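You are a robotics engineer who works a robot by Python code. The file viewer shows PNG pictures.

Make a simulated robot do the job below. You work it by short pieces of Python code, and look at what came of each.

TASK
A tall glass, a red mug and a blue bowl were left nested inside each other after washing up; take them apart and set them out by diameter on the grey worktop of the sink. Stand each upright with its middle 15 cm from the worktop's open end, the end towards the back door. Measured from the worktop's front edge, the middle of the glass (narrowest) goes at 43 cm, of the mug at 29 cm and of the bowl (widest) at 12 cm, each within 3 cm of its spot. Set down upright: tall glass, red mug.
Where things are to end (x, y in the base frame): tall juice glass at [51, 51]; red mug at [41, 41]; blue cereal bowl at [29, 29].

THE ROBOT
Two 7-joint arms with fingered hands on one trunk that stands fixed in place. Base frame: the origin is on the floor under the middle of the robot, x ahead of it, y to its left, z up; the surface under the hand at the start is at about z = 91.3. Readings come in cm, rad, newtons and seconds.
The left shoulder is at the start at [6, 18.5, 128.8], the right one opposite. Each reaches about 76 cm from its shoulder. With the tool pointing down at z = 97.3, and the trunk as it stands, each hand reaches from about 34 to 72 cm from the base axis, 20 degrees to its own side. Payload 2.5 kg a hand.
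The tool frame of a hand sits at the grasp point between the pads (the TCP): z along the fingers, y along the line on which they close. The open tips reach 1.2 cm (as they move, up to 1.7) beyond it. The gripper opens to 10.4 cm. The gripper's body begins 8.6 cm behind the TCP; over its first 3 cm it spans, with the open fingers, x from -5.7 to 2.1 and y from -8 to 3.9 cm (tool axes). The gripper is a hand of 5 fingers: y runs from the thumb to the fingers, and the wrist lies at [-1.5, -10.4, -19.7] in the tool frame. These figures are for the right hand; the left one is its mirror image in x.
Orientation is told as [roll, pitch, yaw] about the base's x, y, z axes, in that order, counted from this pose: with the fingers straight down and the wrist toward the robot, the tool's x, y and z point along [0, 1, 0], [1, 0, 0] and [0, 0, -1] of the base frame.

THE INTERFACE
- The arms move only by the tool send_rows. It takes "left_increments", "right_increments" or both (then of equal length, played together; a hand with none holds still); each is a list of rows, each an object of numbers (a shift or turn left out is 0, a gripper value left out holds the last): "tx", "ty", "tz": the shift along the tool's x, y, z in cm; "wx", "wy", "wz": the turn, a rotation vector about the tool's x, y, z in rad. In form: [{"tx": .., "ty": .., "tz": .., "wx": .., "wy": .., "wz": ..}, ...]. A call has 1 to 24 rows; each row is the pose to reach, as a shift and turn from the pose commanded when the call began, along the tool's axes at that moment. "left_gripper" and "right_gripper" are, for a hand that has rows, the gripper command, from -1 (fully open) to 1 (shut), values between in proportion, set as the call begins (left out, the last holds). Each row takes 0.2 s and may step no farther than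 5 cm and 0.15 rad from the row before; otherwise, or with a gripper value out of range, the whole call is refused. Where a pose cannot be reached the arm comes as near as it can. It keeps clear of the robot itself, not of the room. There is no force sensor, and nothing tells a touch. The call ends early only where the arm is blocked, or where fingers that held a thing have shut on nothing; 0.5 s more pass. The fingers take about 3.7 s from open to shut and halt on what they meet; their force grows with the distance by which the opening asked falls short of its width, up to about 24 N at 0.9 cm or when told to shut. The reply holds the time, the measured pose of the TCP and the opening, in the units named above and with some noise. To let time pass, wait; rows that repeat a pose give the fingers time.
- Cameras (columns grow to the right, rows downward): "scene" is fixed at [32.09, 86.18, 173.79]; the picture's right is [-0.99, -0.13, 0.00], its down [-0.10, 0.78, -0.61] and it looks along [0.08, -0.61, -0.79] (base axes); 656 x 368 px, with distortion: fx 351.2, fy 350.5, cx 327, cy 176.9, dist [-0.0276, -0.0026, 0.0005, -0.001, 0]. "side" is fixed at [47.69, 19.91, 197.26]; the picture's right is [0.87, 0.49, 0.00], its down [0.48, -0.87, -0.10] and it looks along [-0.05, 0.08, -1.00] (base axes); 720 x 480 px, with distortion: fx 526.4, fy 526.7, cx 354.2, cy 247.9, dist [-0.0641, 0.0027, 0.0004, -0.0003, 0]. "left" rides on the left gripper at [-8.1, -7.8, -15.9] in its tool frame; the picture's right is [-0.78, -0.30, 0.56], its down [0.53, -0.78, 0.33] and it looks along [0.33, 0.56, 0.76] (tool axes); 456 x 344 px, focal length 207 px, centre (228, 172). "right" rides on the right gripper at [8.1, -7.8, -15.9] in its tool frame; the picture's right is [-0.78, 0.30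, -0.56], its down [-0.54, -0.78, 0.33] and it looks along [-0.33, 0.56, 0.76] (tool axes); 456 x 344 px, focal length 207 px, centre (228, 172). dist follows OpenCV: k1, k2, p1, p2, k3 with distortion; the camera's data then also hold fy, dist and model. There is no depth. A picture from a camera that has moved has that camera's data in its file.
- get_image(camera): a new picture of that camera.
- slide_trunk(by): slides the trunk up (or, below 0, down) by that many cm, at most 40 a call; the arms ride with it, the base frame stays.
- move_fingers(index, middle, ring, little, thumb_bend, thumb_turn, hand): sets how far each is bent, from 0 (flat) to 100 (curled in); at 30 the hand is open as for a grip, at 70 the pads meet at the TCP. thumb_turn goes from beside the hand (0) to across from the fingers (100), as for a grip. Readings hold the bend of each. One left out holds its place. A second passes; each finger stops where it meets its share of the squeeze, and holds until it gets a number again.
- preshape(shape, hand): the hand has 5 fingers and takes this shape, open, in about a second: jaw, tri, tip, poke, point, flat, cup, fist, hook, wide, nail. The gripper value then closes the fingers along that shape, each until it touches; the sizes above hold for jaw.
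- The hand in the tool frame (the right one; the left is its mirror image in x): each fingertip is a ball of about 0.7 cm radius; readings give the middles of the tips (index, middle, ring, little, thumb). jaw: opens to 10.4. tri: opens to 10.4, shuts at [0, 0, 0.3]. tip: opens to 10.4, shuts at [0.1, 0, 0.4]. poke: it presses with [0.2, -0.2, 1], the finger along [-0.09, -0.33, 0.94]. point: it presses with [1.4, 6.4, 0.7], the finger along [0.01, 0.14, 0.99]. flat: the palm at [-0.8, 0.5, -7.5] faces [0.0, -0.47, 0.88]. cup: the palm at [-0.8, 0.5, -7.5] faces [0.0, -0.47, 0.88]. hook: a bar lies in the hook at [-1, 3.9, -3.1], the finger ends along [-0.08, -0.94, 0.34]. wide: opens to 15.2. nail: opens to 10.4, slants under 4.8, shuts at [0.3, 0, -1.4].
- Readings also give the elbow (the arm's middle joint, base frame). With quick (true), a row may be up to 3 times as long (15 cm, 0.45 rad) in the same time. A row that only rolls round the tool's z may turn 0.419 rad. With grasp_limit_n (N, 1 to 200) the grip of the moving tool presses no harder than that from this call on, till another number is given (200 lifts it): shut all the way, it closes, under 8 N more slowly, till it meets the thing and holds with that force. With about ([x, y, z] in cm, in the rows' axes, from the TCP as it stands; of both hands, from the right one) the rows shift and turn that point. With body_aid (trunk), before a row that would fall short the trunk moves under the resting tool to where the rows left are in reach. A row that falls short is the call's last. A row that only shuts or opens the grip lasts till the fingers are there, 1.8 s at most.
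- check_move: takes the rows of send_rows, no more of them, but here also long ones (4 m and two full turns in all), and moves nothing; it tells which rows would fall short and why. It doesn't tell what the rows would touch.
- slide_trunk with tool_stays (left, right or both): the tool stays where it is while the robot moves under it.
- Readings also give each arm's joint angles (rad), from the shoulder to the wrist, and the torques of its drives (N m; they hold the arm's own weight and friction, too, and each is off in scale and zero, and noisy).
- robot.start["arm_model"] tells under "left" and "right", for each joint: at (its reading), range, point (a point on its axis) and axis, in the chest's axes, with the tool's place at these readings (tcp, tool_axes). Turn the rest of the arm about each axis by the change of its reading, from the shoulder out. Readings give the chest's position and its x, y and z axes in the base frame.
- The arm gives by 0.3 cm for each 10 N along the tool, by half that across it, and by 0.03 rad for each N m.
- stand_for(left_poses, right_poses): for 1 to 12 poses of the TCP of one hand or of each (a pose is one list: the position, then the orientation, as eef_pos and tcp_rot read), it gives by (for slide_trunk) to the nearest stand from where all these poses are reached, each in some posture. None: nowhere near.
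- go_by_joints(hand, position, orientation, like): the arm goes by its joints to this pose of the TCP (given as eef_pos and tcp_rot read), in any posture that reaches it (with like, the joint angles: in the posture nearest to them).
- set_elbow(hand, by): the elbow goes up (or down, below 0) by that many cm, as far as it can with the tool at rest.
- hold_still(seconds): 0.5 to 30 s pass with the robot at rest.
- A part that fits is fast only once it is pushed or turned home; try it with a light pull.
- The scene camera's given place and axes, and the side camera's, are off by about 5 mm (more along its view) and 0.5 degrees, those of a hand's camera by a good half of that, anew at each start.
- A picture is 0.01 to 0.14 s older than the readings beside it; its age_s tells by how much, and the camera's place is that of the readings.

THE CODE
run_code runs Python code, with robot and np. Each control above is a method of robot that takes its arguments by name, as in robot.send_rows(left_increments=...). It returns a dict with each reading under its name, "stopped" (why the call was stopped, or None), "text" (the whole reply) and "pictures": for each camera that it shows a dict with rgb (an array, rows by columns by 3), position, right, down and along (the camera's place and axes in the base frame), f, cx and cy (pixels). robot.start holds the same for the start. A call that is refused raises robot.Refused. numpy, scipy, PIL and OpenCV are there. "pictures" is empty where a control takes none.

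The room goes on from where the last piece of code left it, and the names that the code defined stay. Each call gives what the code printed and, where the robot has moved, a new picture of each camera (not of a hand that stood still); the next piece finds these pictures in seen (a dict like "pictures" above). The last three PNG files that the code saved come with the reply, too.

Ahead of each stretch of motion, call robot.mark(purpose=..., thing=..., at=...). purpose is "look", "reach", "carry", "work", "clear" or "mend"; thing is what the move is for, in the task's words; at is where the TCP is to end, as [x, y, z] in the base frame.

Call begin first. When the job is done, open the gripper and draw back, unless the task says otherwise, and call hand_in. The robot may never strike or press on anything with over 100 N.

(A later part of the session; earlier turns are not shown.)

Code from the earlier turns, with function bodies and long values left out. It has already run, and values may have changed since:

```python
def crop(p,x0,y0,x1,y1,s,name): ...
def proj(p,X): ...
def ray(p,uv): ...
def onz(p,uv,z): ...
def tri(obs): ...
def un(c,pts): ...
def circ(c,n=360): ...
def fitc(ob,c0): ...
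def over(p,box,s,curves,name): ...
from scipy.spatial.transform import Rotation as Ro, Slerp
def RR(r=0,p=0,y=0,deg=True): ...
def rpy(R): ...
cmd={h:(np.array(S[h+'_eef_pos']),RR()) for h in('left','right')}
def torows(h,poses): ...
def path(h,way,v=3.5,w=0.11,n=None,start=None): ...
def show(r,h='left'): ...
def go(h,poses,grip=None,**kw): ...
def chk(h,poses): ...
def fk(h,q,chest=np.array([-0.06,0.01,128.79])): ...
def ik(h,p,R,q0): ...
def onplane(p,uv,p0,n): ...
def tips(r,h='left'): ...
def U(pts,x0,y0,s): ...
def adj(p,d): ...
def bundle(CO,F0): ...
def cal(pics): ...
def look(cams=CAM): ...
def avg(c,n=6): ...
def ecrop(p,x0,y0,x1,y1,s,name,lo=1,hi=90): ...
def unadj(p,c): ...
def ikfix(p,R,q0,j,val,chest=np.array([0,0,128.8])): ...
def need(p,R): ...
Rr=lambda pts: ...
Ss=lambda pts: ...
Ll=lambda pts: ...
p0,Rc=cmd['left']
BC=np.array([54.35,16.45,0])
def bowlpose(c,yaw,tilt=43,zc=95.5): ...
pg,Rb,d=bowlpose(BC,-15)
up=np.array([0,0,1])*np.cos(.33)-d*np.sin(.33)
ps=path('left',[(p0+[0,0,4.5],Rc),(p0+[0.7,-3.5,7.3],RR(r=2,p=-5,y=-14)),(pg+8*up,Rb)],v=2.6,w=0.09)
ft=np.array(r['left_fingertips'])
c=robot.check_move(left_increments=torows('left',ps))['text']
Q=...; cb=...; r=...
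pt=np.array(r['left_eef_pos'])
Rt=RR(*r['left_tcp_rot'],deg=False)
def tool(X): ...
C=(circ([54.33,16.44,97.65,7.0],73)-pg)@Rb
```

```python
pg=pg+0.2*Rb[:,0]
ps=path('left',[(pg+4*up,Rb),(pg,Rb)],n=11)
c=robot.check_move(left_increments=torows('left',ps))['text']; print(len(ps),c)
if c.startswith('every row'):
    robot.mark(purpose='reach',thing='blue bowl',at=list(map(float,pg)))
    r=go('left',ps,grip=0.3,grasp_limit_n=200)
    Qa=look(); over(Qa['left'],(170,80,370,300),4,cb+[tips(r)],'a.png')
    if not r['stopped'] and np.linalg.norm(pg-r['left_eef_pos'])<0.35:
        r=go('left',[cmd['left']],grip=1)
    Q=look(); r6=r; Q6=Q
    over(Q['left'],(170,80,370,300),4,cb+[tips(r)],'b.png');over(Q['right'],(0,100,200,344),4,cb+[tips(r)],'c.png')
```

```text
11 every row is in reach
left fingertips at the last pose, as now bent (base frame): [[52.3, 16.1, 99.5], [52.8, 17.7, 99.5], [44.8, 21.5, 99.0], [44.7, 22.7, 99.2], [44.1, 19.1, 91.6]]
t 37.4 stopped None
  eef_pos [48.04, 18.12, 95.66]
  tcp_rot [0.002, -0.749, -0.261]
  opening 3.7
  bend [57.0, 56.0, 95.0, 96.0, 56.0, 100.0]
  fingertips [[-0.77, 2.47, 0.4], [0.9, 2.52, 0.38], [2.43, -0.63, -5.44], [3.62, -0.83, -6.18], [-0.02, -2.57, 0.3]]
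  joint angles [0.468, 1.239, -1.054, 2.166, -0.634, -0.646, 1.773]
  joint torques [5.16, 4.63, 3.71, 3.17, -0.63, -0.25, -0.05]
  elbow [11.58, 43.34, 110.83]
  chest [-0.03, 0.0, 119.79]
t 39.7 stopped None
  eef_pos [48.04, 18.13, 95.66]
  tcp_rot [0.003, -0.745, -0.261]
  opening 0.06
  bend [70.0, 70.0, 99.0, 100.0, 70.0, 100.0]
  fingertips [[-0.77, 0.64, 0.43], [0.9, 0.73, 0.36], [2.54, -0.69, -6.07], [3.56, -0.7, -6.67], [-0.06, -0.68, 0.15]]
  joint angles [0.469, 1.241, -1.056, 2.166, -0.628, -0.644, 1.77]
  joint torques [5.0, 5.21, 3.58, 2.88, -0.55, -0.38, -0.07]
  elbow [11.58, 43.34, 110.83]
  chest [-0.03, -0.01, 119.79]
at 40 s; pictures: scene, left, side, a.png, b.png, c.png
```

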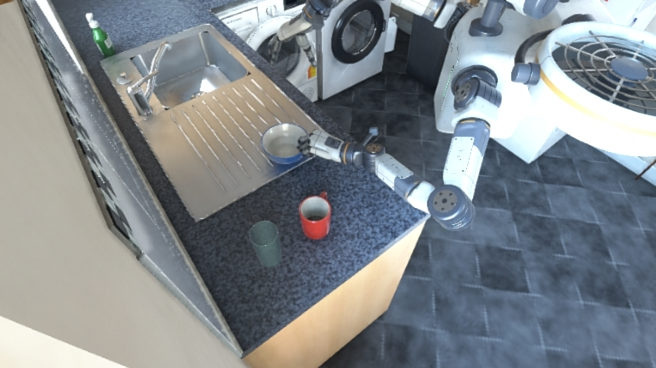

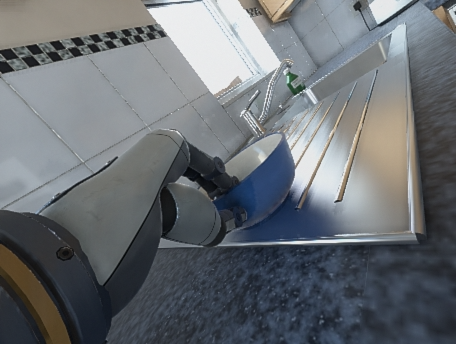

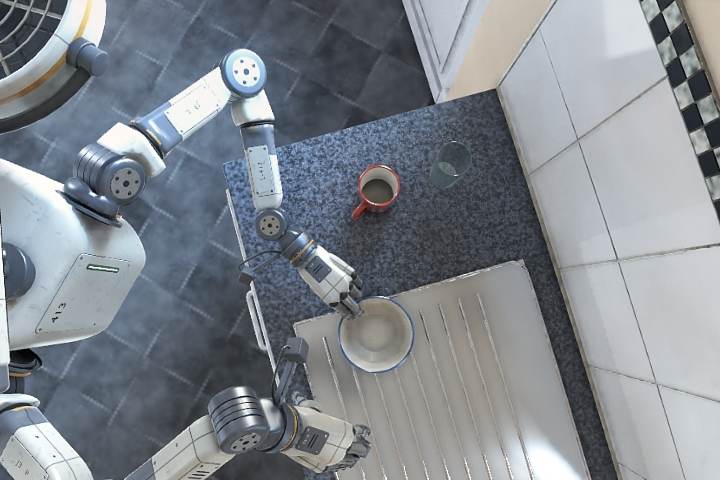

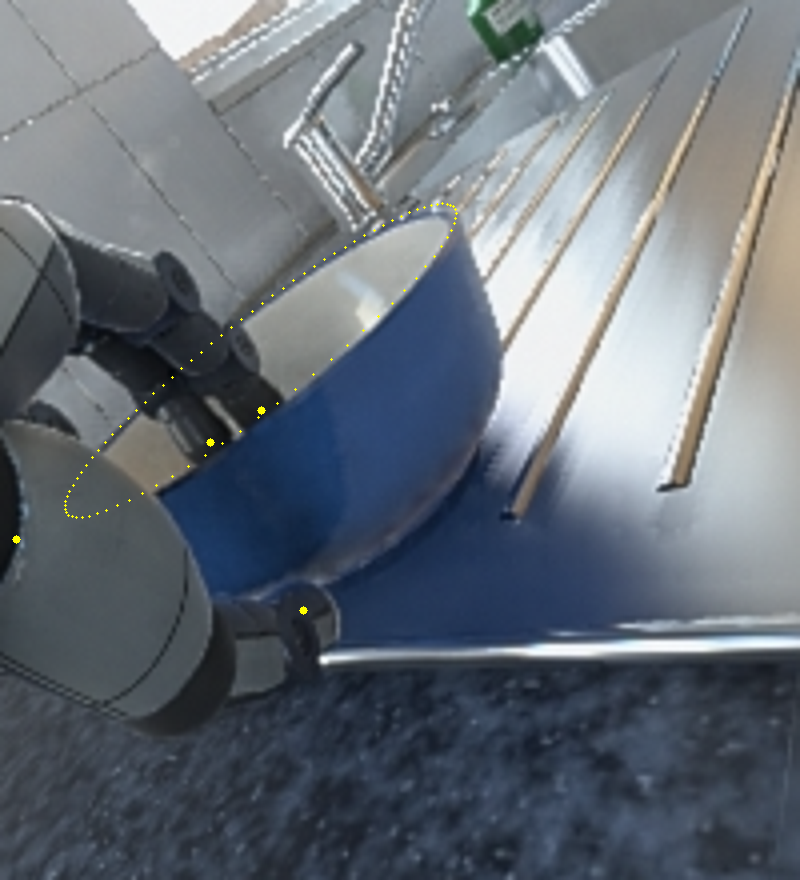

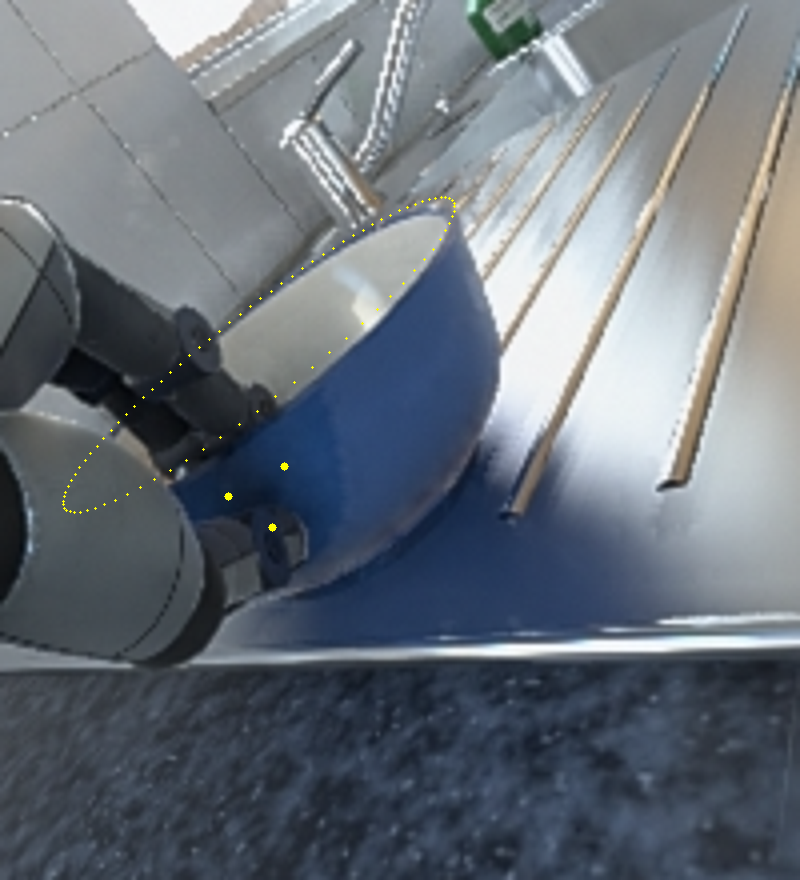

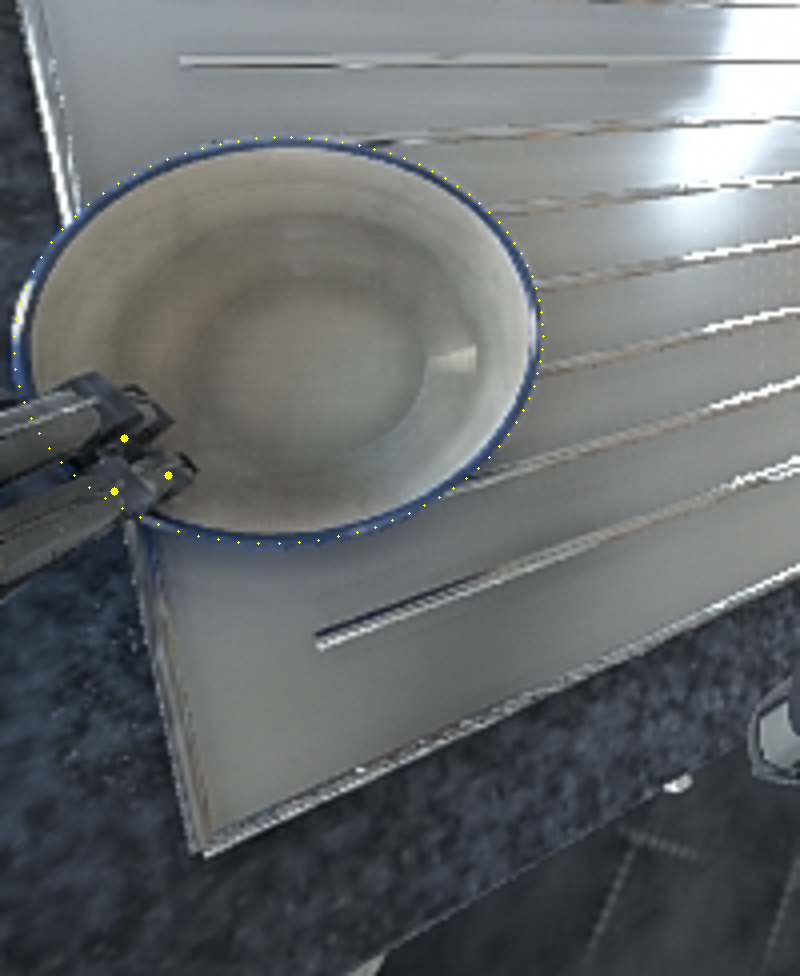

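```python
pe,Re,_=bowlpose([29.2,29.1],-35)
robot.mark(purpose='carry',thing='blue bowl',at=list(map(float,pe)))
r=go('left',path('left',[(pg+[0,0,3.5],Rb)],v=1.2))
Q=look(); r7=r; Q7=Q; cb2=[c+[0,0,3.5] for c in cb]
over(Q['left'],(170,80,370,300),4,cb2+[tips(r)],'a.png');over(Q['right'],(0,100,200,260),5,cb2+[tips(r)],'b.png');over(Q['scene'],(245,100,335,180),10,cb2,'c.png')
```

```text
t 41.1 stopped None
  eef_pos [48.02, 18.05, 99.25]
  tcp_rot [-0.003, -0.748, -0.264]
  opening 0.0
  bend [70.0, 70.0, 100.0, 100.0, 70.0, 100.0]
  fingertips [[-0.77, 0.64, 0.43], [0.79, 0.73, 0.38], [2.55, -0.39, -6.49], [3.72, -0.48, -7.02], [-0.09, -0.76, 0.31]]
  joint angles [0.545, 1.304, -1.031, 2.244, -0.457, -0.642, 1.679]
  joint torques [6.61, 4.94, 5.14, 3.33, -1.16, -0.24, 0.0]
  elbow [11.33, 44.27, 112.46]
  chest [-0.01, 0.01, 119.79]
at 41 s; pictures: scene, left, side, a.png, b.png, c.png
```

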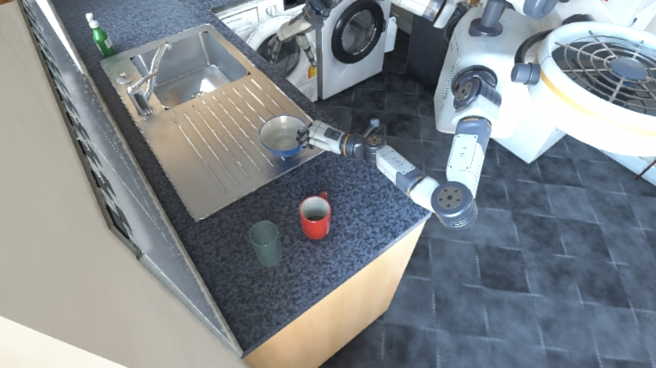

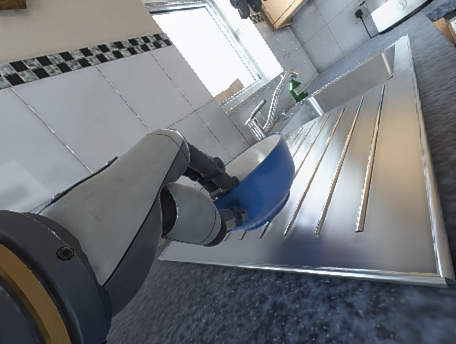

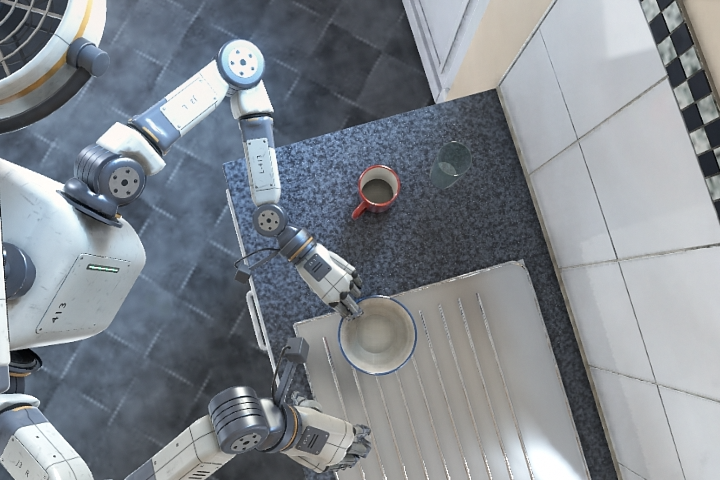

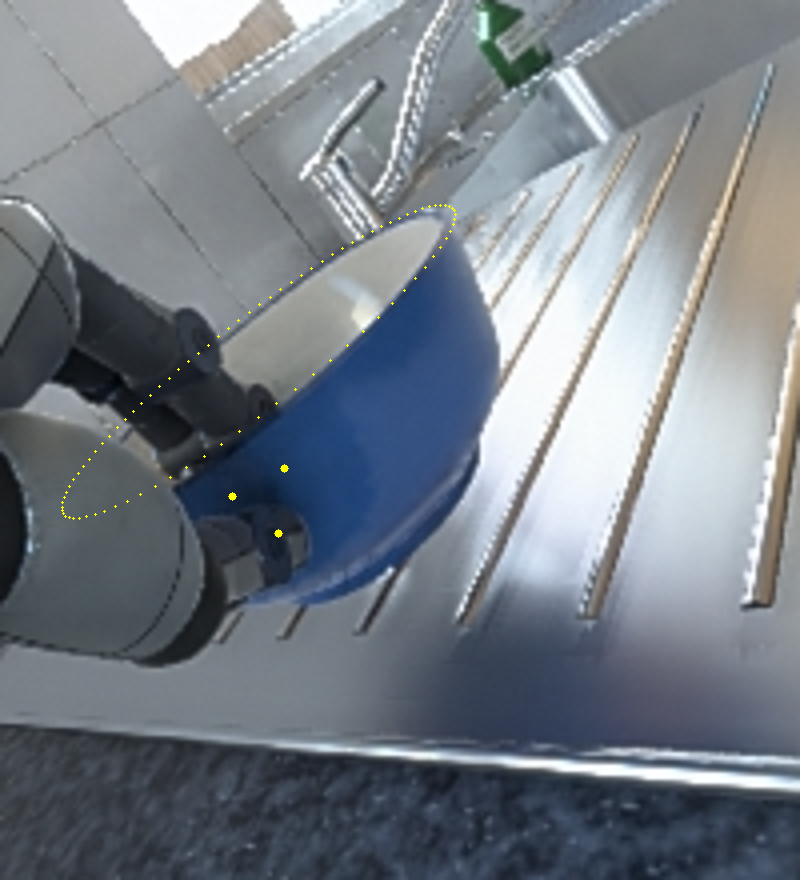

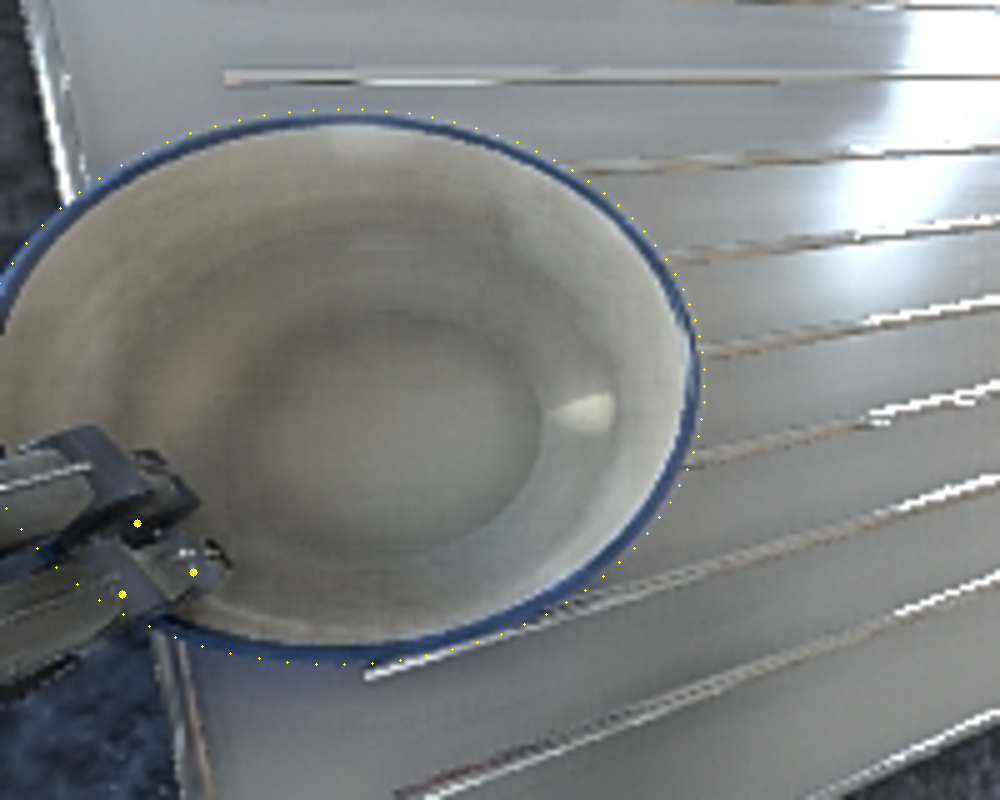

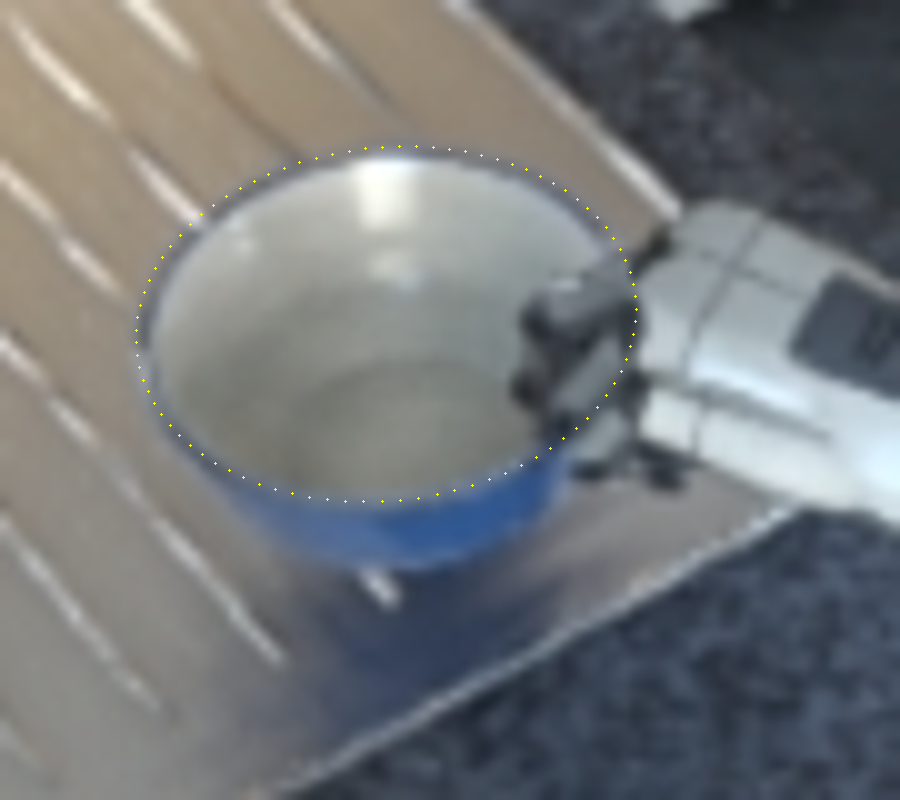

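```python
off=Rb.T@(np.array([54.3,16.42,95.76])-pg)
def bp(c,yaw,dz):
    R=RR(p=-43,y=yaw); return np.array([c[0],c[1],95.76+dz])-R@off,R
ps=path('left',[bp([43,18.8],-27,3.8),bp([33.5,23.8],-37,3.5),bp([29.6,28.3],-40,2.2),bp([29.2,29.1],-40,0.8)],v=2.3)
ps+=[bp([29.2,29.1],-40,z) for z in(0.25,-0.15,-0.45)]
he=onz(Q['side'],[[353,218]],99)[0]; print('handle end',he,'min gap',min(np.linalg.norm((p+R@off-he)[:2]) for p,R in ps)-7.2)
c=robot.check_move(left_increments=torows('left',ps))['text']; print(len(ps),c)
if c.startswith('every row'):
    robot.mark(purpose='carry',thing='blue bowl',at=list(map(float,ps[-1][0])))
    r=go('left',ps); print(ps[-1][0])
    Q=look(); cb3=[circ([29.2,29.1,97.2,7.2],90),circ([29.2,29.1,91.3,4.1],60)]
    over(Q['left'],(170,80,370,300),4,cb3+[tips(r)],'a.png');over(Q['side'],(240,160,410,270),6,cb3,'b.png');over(Q['scene'],(295,150,410,240),8,cb3,'c.png')
```

```text
handle end [39.97 33.33 99.  ] min gap 4.174156346759891
19 every row is in reach
left fingertips at the last pose, as now bent (base frame): [[24.3, 32.2, 95.4], [25.4, 33.4, 95.5], [22.3, 38.2, 99.7], [22.8, 39.4, 100.0], [24.0, 33.4, 94.5]]
t 45.5 stopped None
  eef_pos [24.28, 33.3, 95.28]
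  tcp_rot [0.005, -0.754, -0.704]
  opening 0.0
  bend [70.0, 69.0, 100.0, 100.0, 70.0, 100.0]
  fingertips [[-1.16, 0.52, 0.27], [0.65, 0.71, 0.46], [2.55, -0.39, -6.49], [3.72, -0.48, -7.02], [-0.11, -0.58, 0.13]]
  joint angles [-1.052, 2.183, -0.922, 1.888, -1.876, -1.845, 3.009]
  joint torques [3.31, 3.93, -1.19, 0.42, -0.28, -1.27, -0.01]
  elbow [18.94, 41.56, 126.12]
  chest [0.04, -0.09, 119.87]
[24.18 33.3  95.31]
at 45 s; pictures: scene, left, side, a.png, b.png, c.png
```

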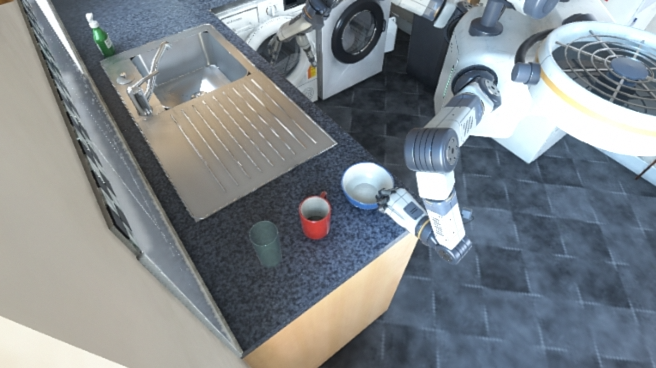

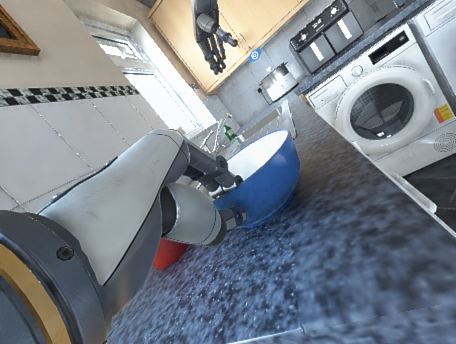

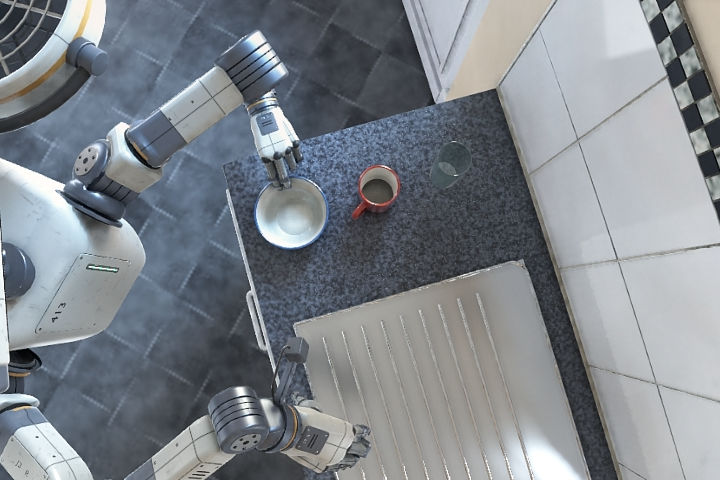

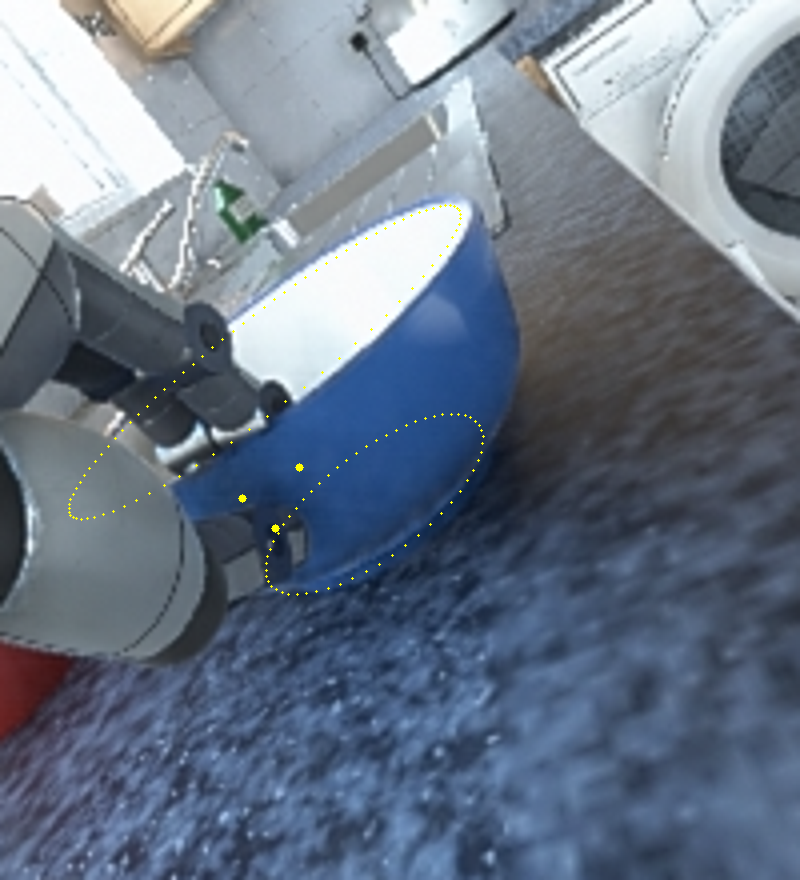

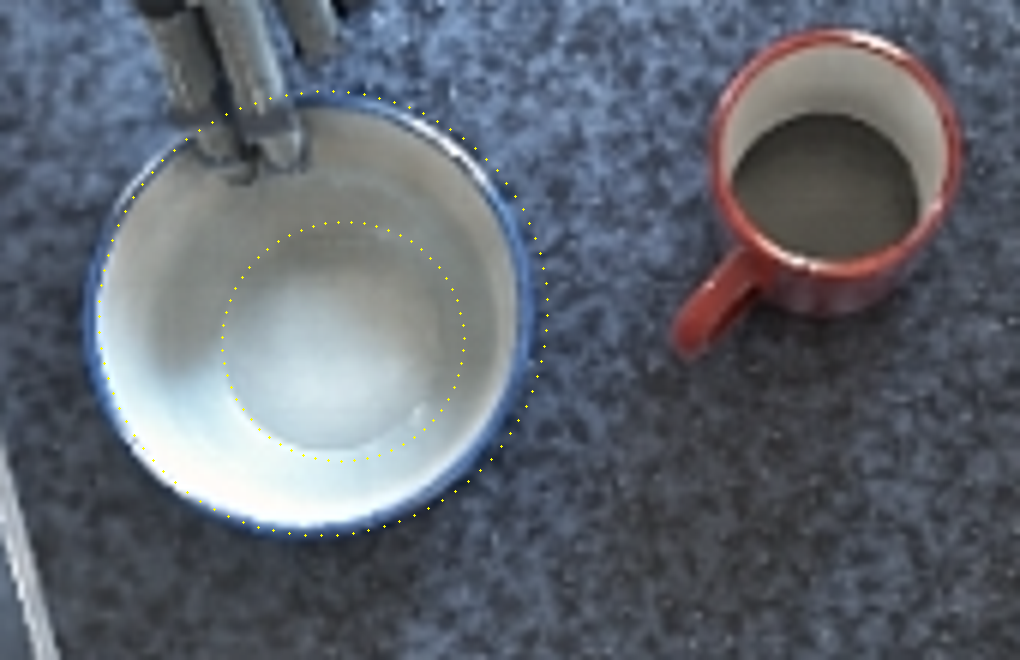

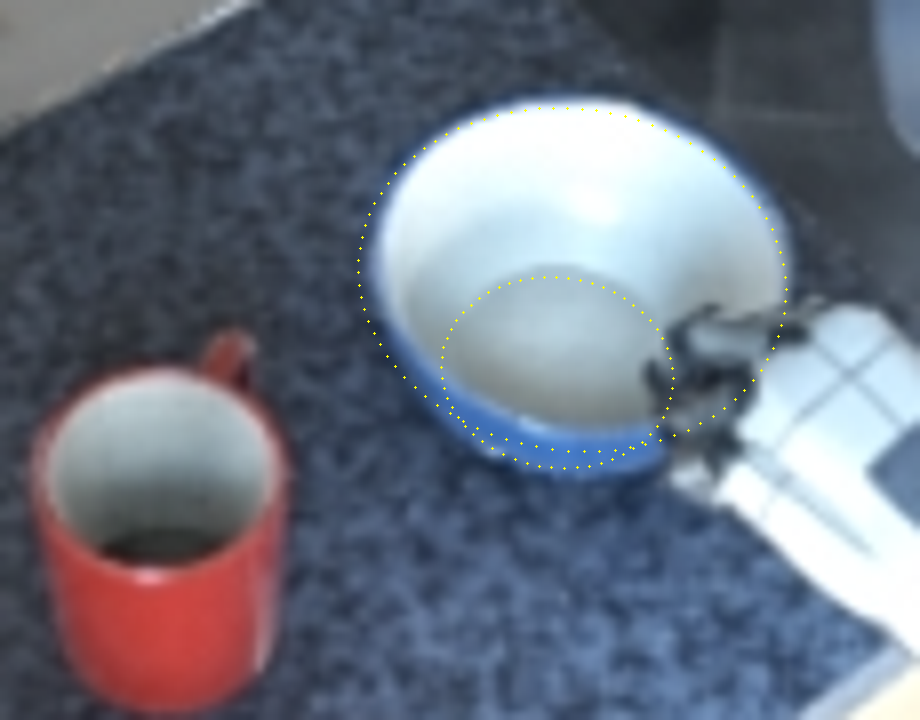

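```python
print('bowl rim',fitc([(Q['side'],U([(83,325),(320,92),(536,310),(305,540),(470,160),(150,478),(470,470)],240,160,6)),(Q['scene'],U([(367,255),(570,93),(797,270),(580,441),(450,390),(720,150)],295,150,8)),(Q['left'],U([(450,194),(476,212),(320,388),(410,308),(320,252),(200,472)],170,80,4))],[29,29,97.3,7.2]))
pc,Rc=cmd['left']; d=np.array([np.cos(np.radians(-40)),np.sin(np.radians(-40)),0]); up=np.array([0,0,1])*np.cos(.33)-d*np.sin(.33)
for end,R_ in[(pc+13*up,Rc),(pc+14*up,RR(p=-30,y=-35))]:
    ps=path('left',[(pc+4*up,Rc),(end,R_)],v=2.8); chk('left',ps)
```

```text
bowl rim (array([28.59, 28.89, 97.45,  7.54]), array([-0.51, -0.52, -0.04, -0.05, -0.38, -0.25,  0.01,  0.01,  0.01, -0.59, -0.39, -0.41, -0.6 , -0.57, -0.1 ,  1.07,  0.89,  1.53,  0.9 ]))
left hand would fall short: row 4, 5, 6, 7 (row 4: joint 6, 7 at its end (1 is at the shoulder); short by 2.5 cm and 0.0 rad; another posture of the arm reaches the last pose; with body_aid the robot looks for a place from which the rows are in reach)
left fingertips at the last pose, as now bent (base frame): [[20.8, 34.8, 107.7], [22.2, 36.0, 107.7], [19.1, 40.9, 112.0], [19.5, 42.1, 112.3], [20.7, 36.1, 106.9]]
left hand would fall short: row 4, 5, 6, 7, 8 (row 4: joint 6, 7 at its end (1 is at the shoulder); short by 1.3 cm and 0.017 rad; another posture of the arm reaches the last pose; with body_aid the robot looks for a place from which the rows are in reach)
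left fingertips at the last pose, as now bent (base frame): [[20.7, 34.9, 108.5], [21.9, 36.3, 108.4], [19.3, 40.3, 113.9], [19.7, 41.5, 114.3], [20.4, 36.4, 108.0]]
at 45 s; pictures: scene, side
```

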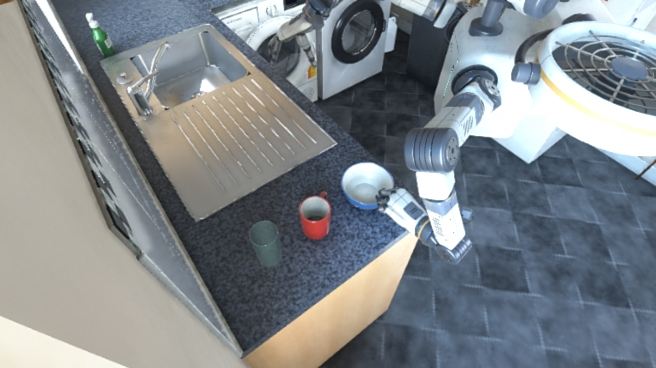

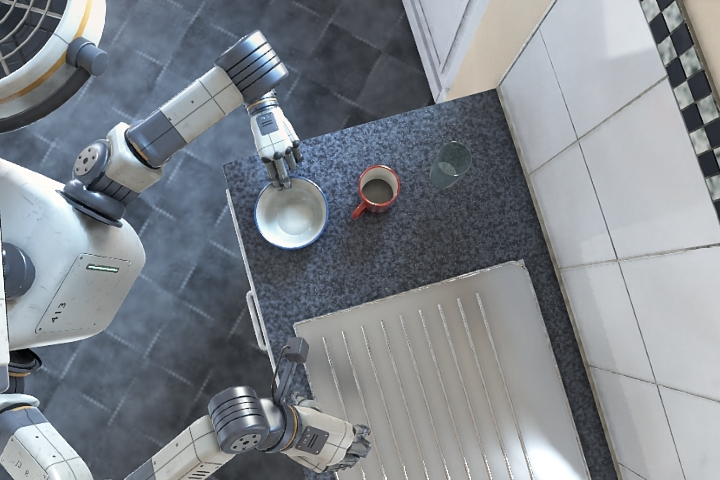

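```python
print('bowl rim',fitc([(Q['side'],U([(83,325),(320,92),(536,310),(305,540),(470,160),(150,478),(470,470)],240,160,6)),(Q['scene'],U([(367,255),(570,93),(797,270),(580,441),(450,390),(720,150)],295,150,8))],[29,29,97.3,7.2]))
for way in[[(pc+4*up,RR(p=-35,y=-37)),(pc+15*up,RR(p=-15,y=-25))],[(pc+4*up,RR(p=-35,y=-40)),(pc+15*up,RR(p=-15,y=-40))],[(pc+4*up,RR(p=-40,y=-34)),(pc+15*up,RR(p=-28,y=-15))]]:
    ps=path('left',way,v=2.6); chk('left',ps)
```

```text
bowl rim (array([28.92, 28.77, 97.49,  7.22]), array([ 0.02,  0.05,  0.05,  0.01, -0.04,  0.02, -0.01,  0.01,  0.12,  0.04,  0.1 , -0.16, -0.2 ]))
left hand would fall short: row 4, 5, 6, 7, 8 (row 4: joint 6, 7 at its end (1 is at the shoulder); short by 2.5 cm and 0.087 rad; another posture of the arm reaches the last pose; with body_aid the robot looks for a place from which the rows are in reach)
left fingertips at the last pose, as now bent (base frame): [[20.6, 35.2, 109.3], [21.6, 36.7, 109.2], [19.8, 39.5, 115.6], [20.1, 40.7, 116.1], [20.0, 36.6, 109.1]]
left hand would fall short: row 4, 5, 6, 7, 8 (row 4: joint 6, 7 at its end (1 is at the shoulder); short by 2.6 cm and 0.087 rad; another posture of the arm reaches the last pose; with body_aid the robot looks for a place from which the rows are in reach)
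left fingertips at the last pose, as now bent (base frame): [[20.3, 35.2, 109.3], [21.7, 36.4, 109.2], [20.6, 39.6, 115.6], [21.2, 40.7, 116.1], [20.0, 36.7, 109.1]]
left hand would fall short: row 4, 5, 6, 7, 8 (row 4: joint 6, 7 at its end (1 is at the shoulder); short by 0.9 cm and 0.035 rad; another posture of the arm reaches the last pose; with body_aid the robot looks for a place from which the rows are in reach)
left fingertips at the last pose, as now bent (base frame): [[20.9, 35.2, 109.4], [21.6, 36.8, 109.3], [17.9, 39.7, 115.0], [17.9, 40.9, 115.4], [20.1, 36.4, 108.9]]
at 45 s; pictures: scene, side
```

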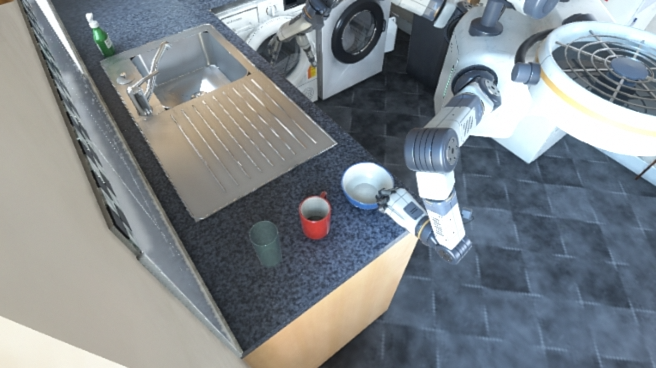

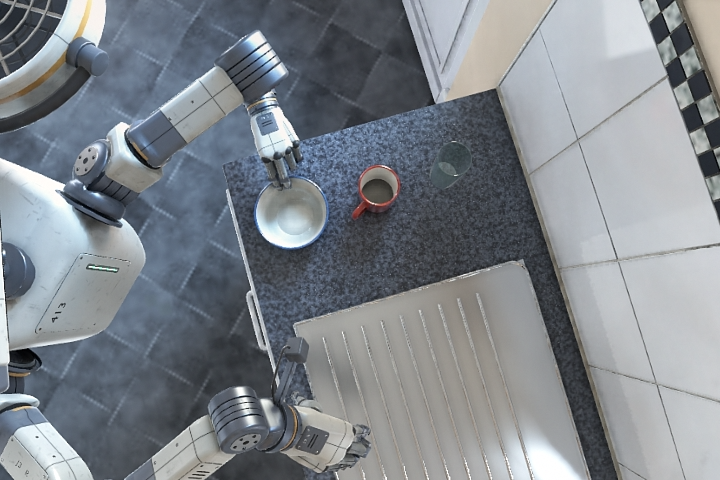

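```python
def Rroll(tilt,yaw,a):
    R=RR(p=-tilt,y=yaw); ax=R@np.array([0,0.6018,0.7987]); return Ro.from_rotvec(ax*np.radians(a)).as_matrix()@R
cands={}
for nm,(a,y1,y2) in {'r+':(8,-40,-40),'r-':(-8,-40,-40),'y':(0,-30,-5),'yr+':(7,-33,-15),'yr-':(-7,-33,-15)}.items():
    ps=path('left',[(pc+4*up,Rroll(43,y1,a)),(pc+15*up,Rroll(40,y2,3*a))],v=2.4); cands[nm]=ps
    print(nm,len(ps),robot.check_move(left_increments=torows('left',ps))['text'][:130])
```

```text
r+ 9 every row is in reach
left fingertips at the last pose, as now bent (base frame): [[20.2, 35.2, 109.1], [21.6, 36.2, 109.8], [17.8
r- 9 left hand would fall short: row 2, 3, 4, 5, 6, 7, 8, 9 (row 2: joint 1, 7 at its end (1 is at the shoulder); short by 1.3 cm and 0
y 9 left hand would fall short: row 6, 7, 8, 9 (row 6: joint 6, 7 at its end (1 is at the shoulder); short by 1.1 cm and 0.035 rad; an
yr+ 9 every row is in reach
left fingertips at the last pose, as now bent (base frame): [[20.8, 35.2, 109.1], [21.6, 36.7, 109.7], [16.7
yr- 9 left hand would fall short: row 2, 3, 4, 5, 6, 7, 8, 9 (row 2: joint 1, 6, 7 at its end (1 is at the shoulder); short by 0.7 cm an
at 45 s; pictures: scene, side
```

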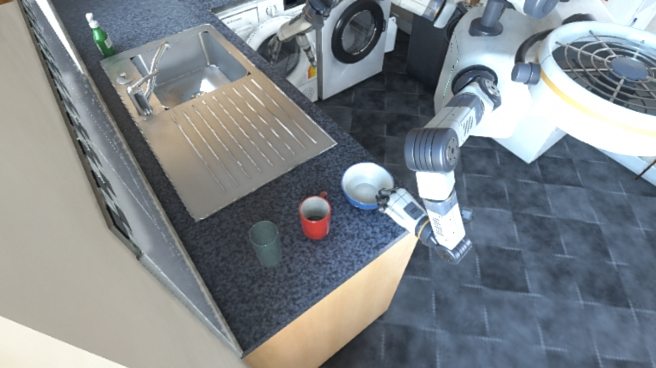

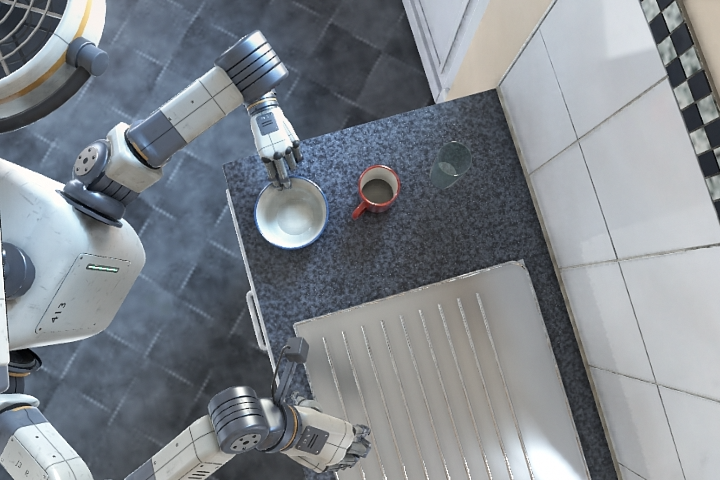

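```python
ps=path('left',[(pc+4*up,Rroll(43,-40,8)),(pc+18*up,Rroll(40,-38,29))],v=2.4)
c=robot.check_move(left_increments=torows('left',ps))['text']; print(len(ps),c[:100])
if not c.startswith('every row'): ps=cands['r+']
robot.mark(purpose='clear',thing='blue bowl',at=list(map(float,ps[-1][0])))
r=go('left',[cmd['left']],grip=0.3)
if r['left_opening']>2.8:
    r=go('left',ps,grip=-1)
A={c:avg(c,3) for c in('side','scene')}
fin=[circ([29,29,97.3,7.2],90),circ([41,41,100.3,3.9],60),circ([51,51,104.3,3.2],50)]
over(A['side'],(240,125,490,265),4,fin,'a.png');over(A['scene'],(235,150,410,280),6,fin,'b.png')
```

```text
10 every row is in reach
left fingertips at the last pose, as now bent (base frame): [[19.5, 35.9, 111.
t 47.0 stopped None
  eef_pos [24.35, 33.27, 95.4]
  tcp_rot [-0.003, -0.749, -0.693]
  opening 3.85
  bend [56.0, 56.0, 96.0, 97.0, 54.0, 100.0]
  fingertips [[-0.83, 2.49, 0.41], [0.87, 2.62, 0.43], [2.38, -0.86, -5.56], [3.61, -0.91, -6.3], [-0.04, -2.69, 0.32]]
  joint angles [-1.051, 2.189, -0.923, 1.894, -1.873, -1.841, 3.012]
  joint torques [3.54, 4.21, -1.59, 0.35, -0.08, -1.13, -0.07]
  elbow [19.3, 41.27, 125.85]
  chest [0.05, -0.1, 119.86]
t 49.6 stopped None
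  eef_pos [19.64, 37.13, 112.18]
  tcp_rot [0.596, -0.579, -1.141]
  opening 9.6
  bend [31.0, 30.0, 95.0, 96.0, 35.0, 97.0]
  fingertips [[-0.87, 5.72, 0.35], [0.92, 5.91, 0.36], [2.5, -0.72, -5.67], [3.65, -0.82, -6.19], [-0.02, -5.92, 0.16]]
  joint angles [-0.353, 2.562, -1.686, 2.042, -2.199, -2.011, 2.8]
  joint torques [1.28, 6.69, -1.38, -1.16, 0.23, -1.03, -0.04]
  elbow [13.09, 34.73, 139.68]
  chest [0.1, 0.04, 119.83]
at 51 s; pictures: scene, left, side, a.png, b.png
```

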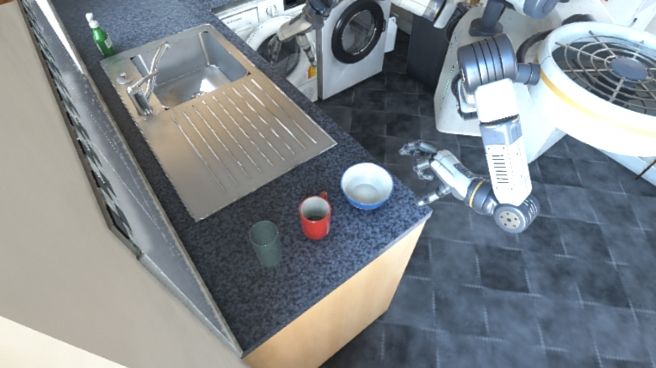

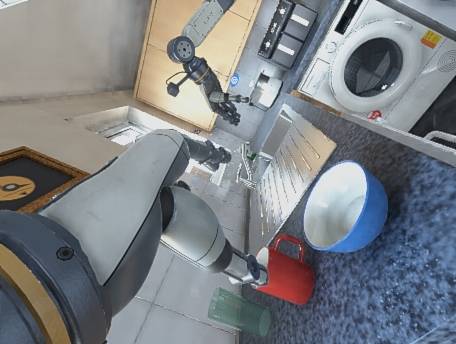

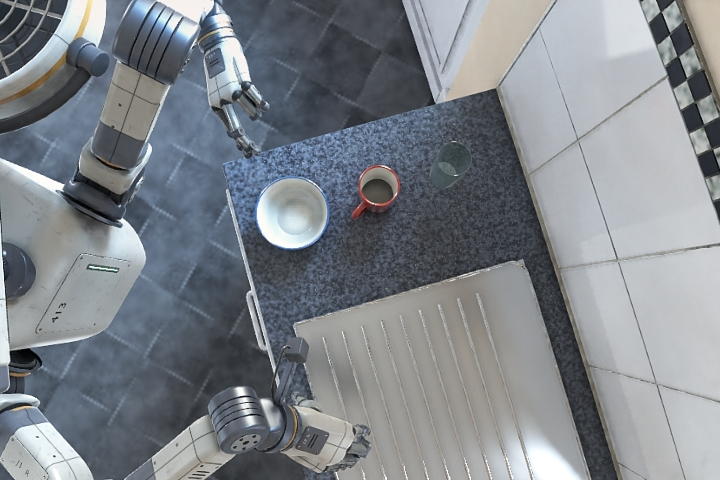

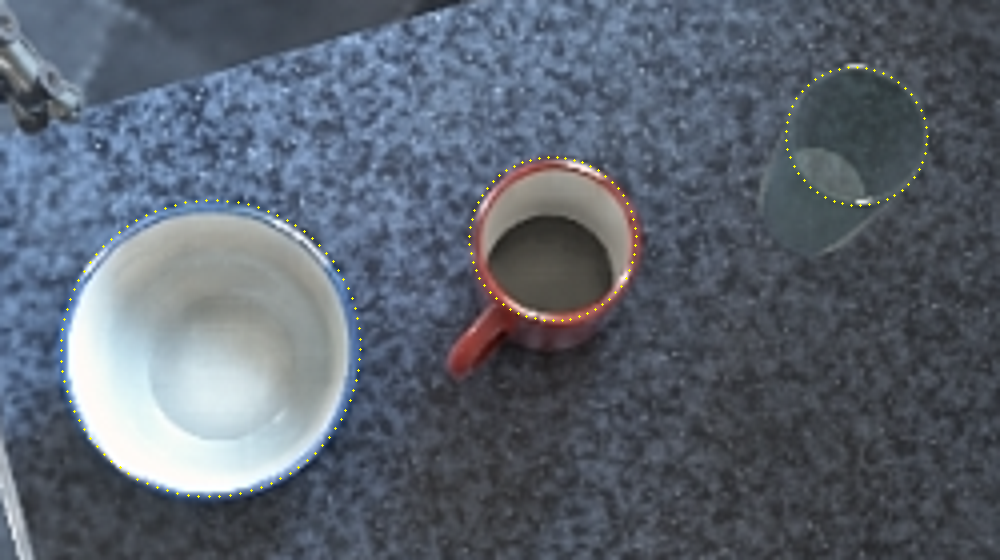

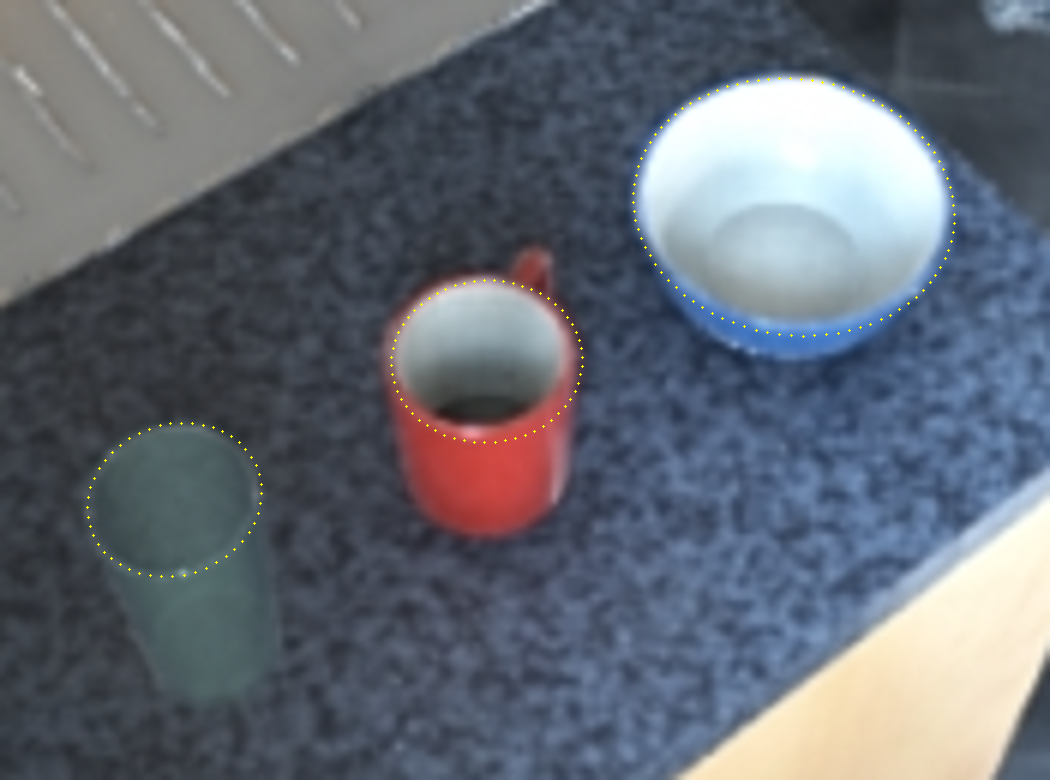

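Request:
hand_in()

```text
Handed in.
```

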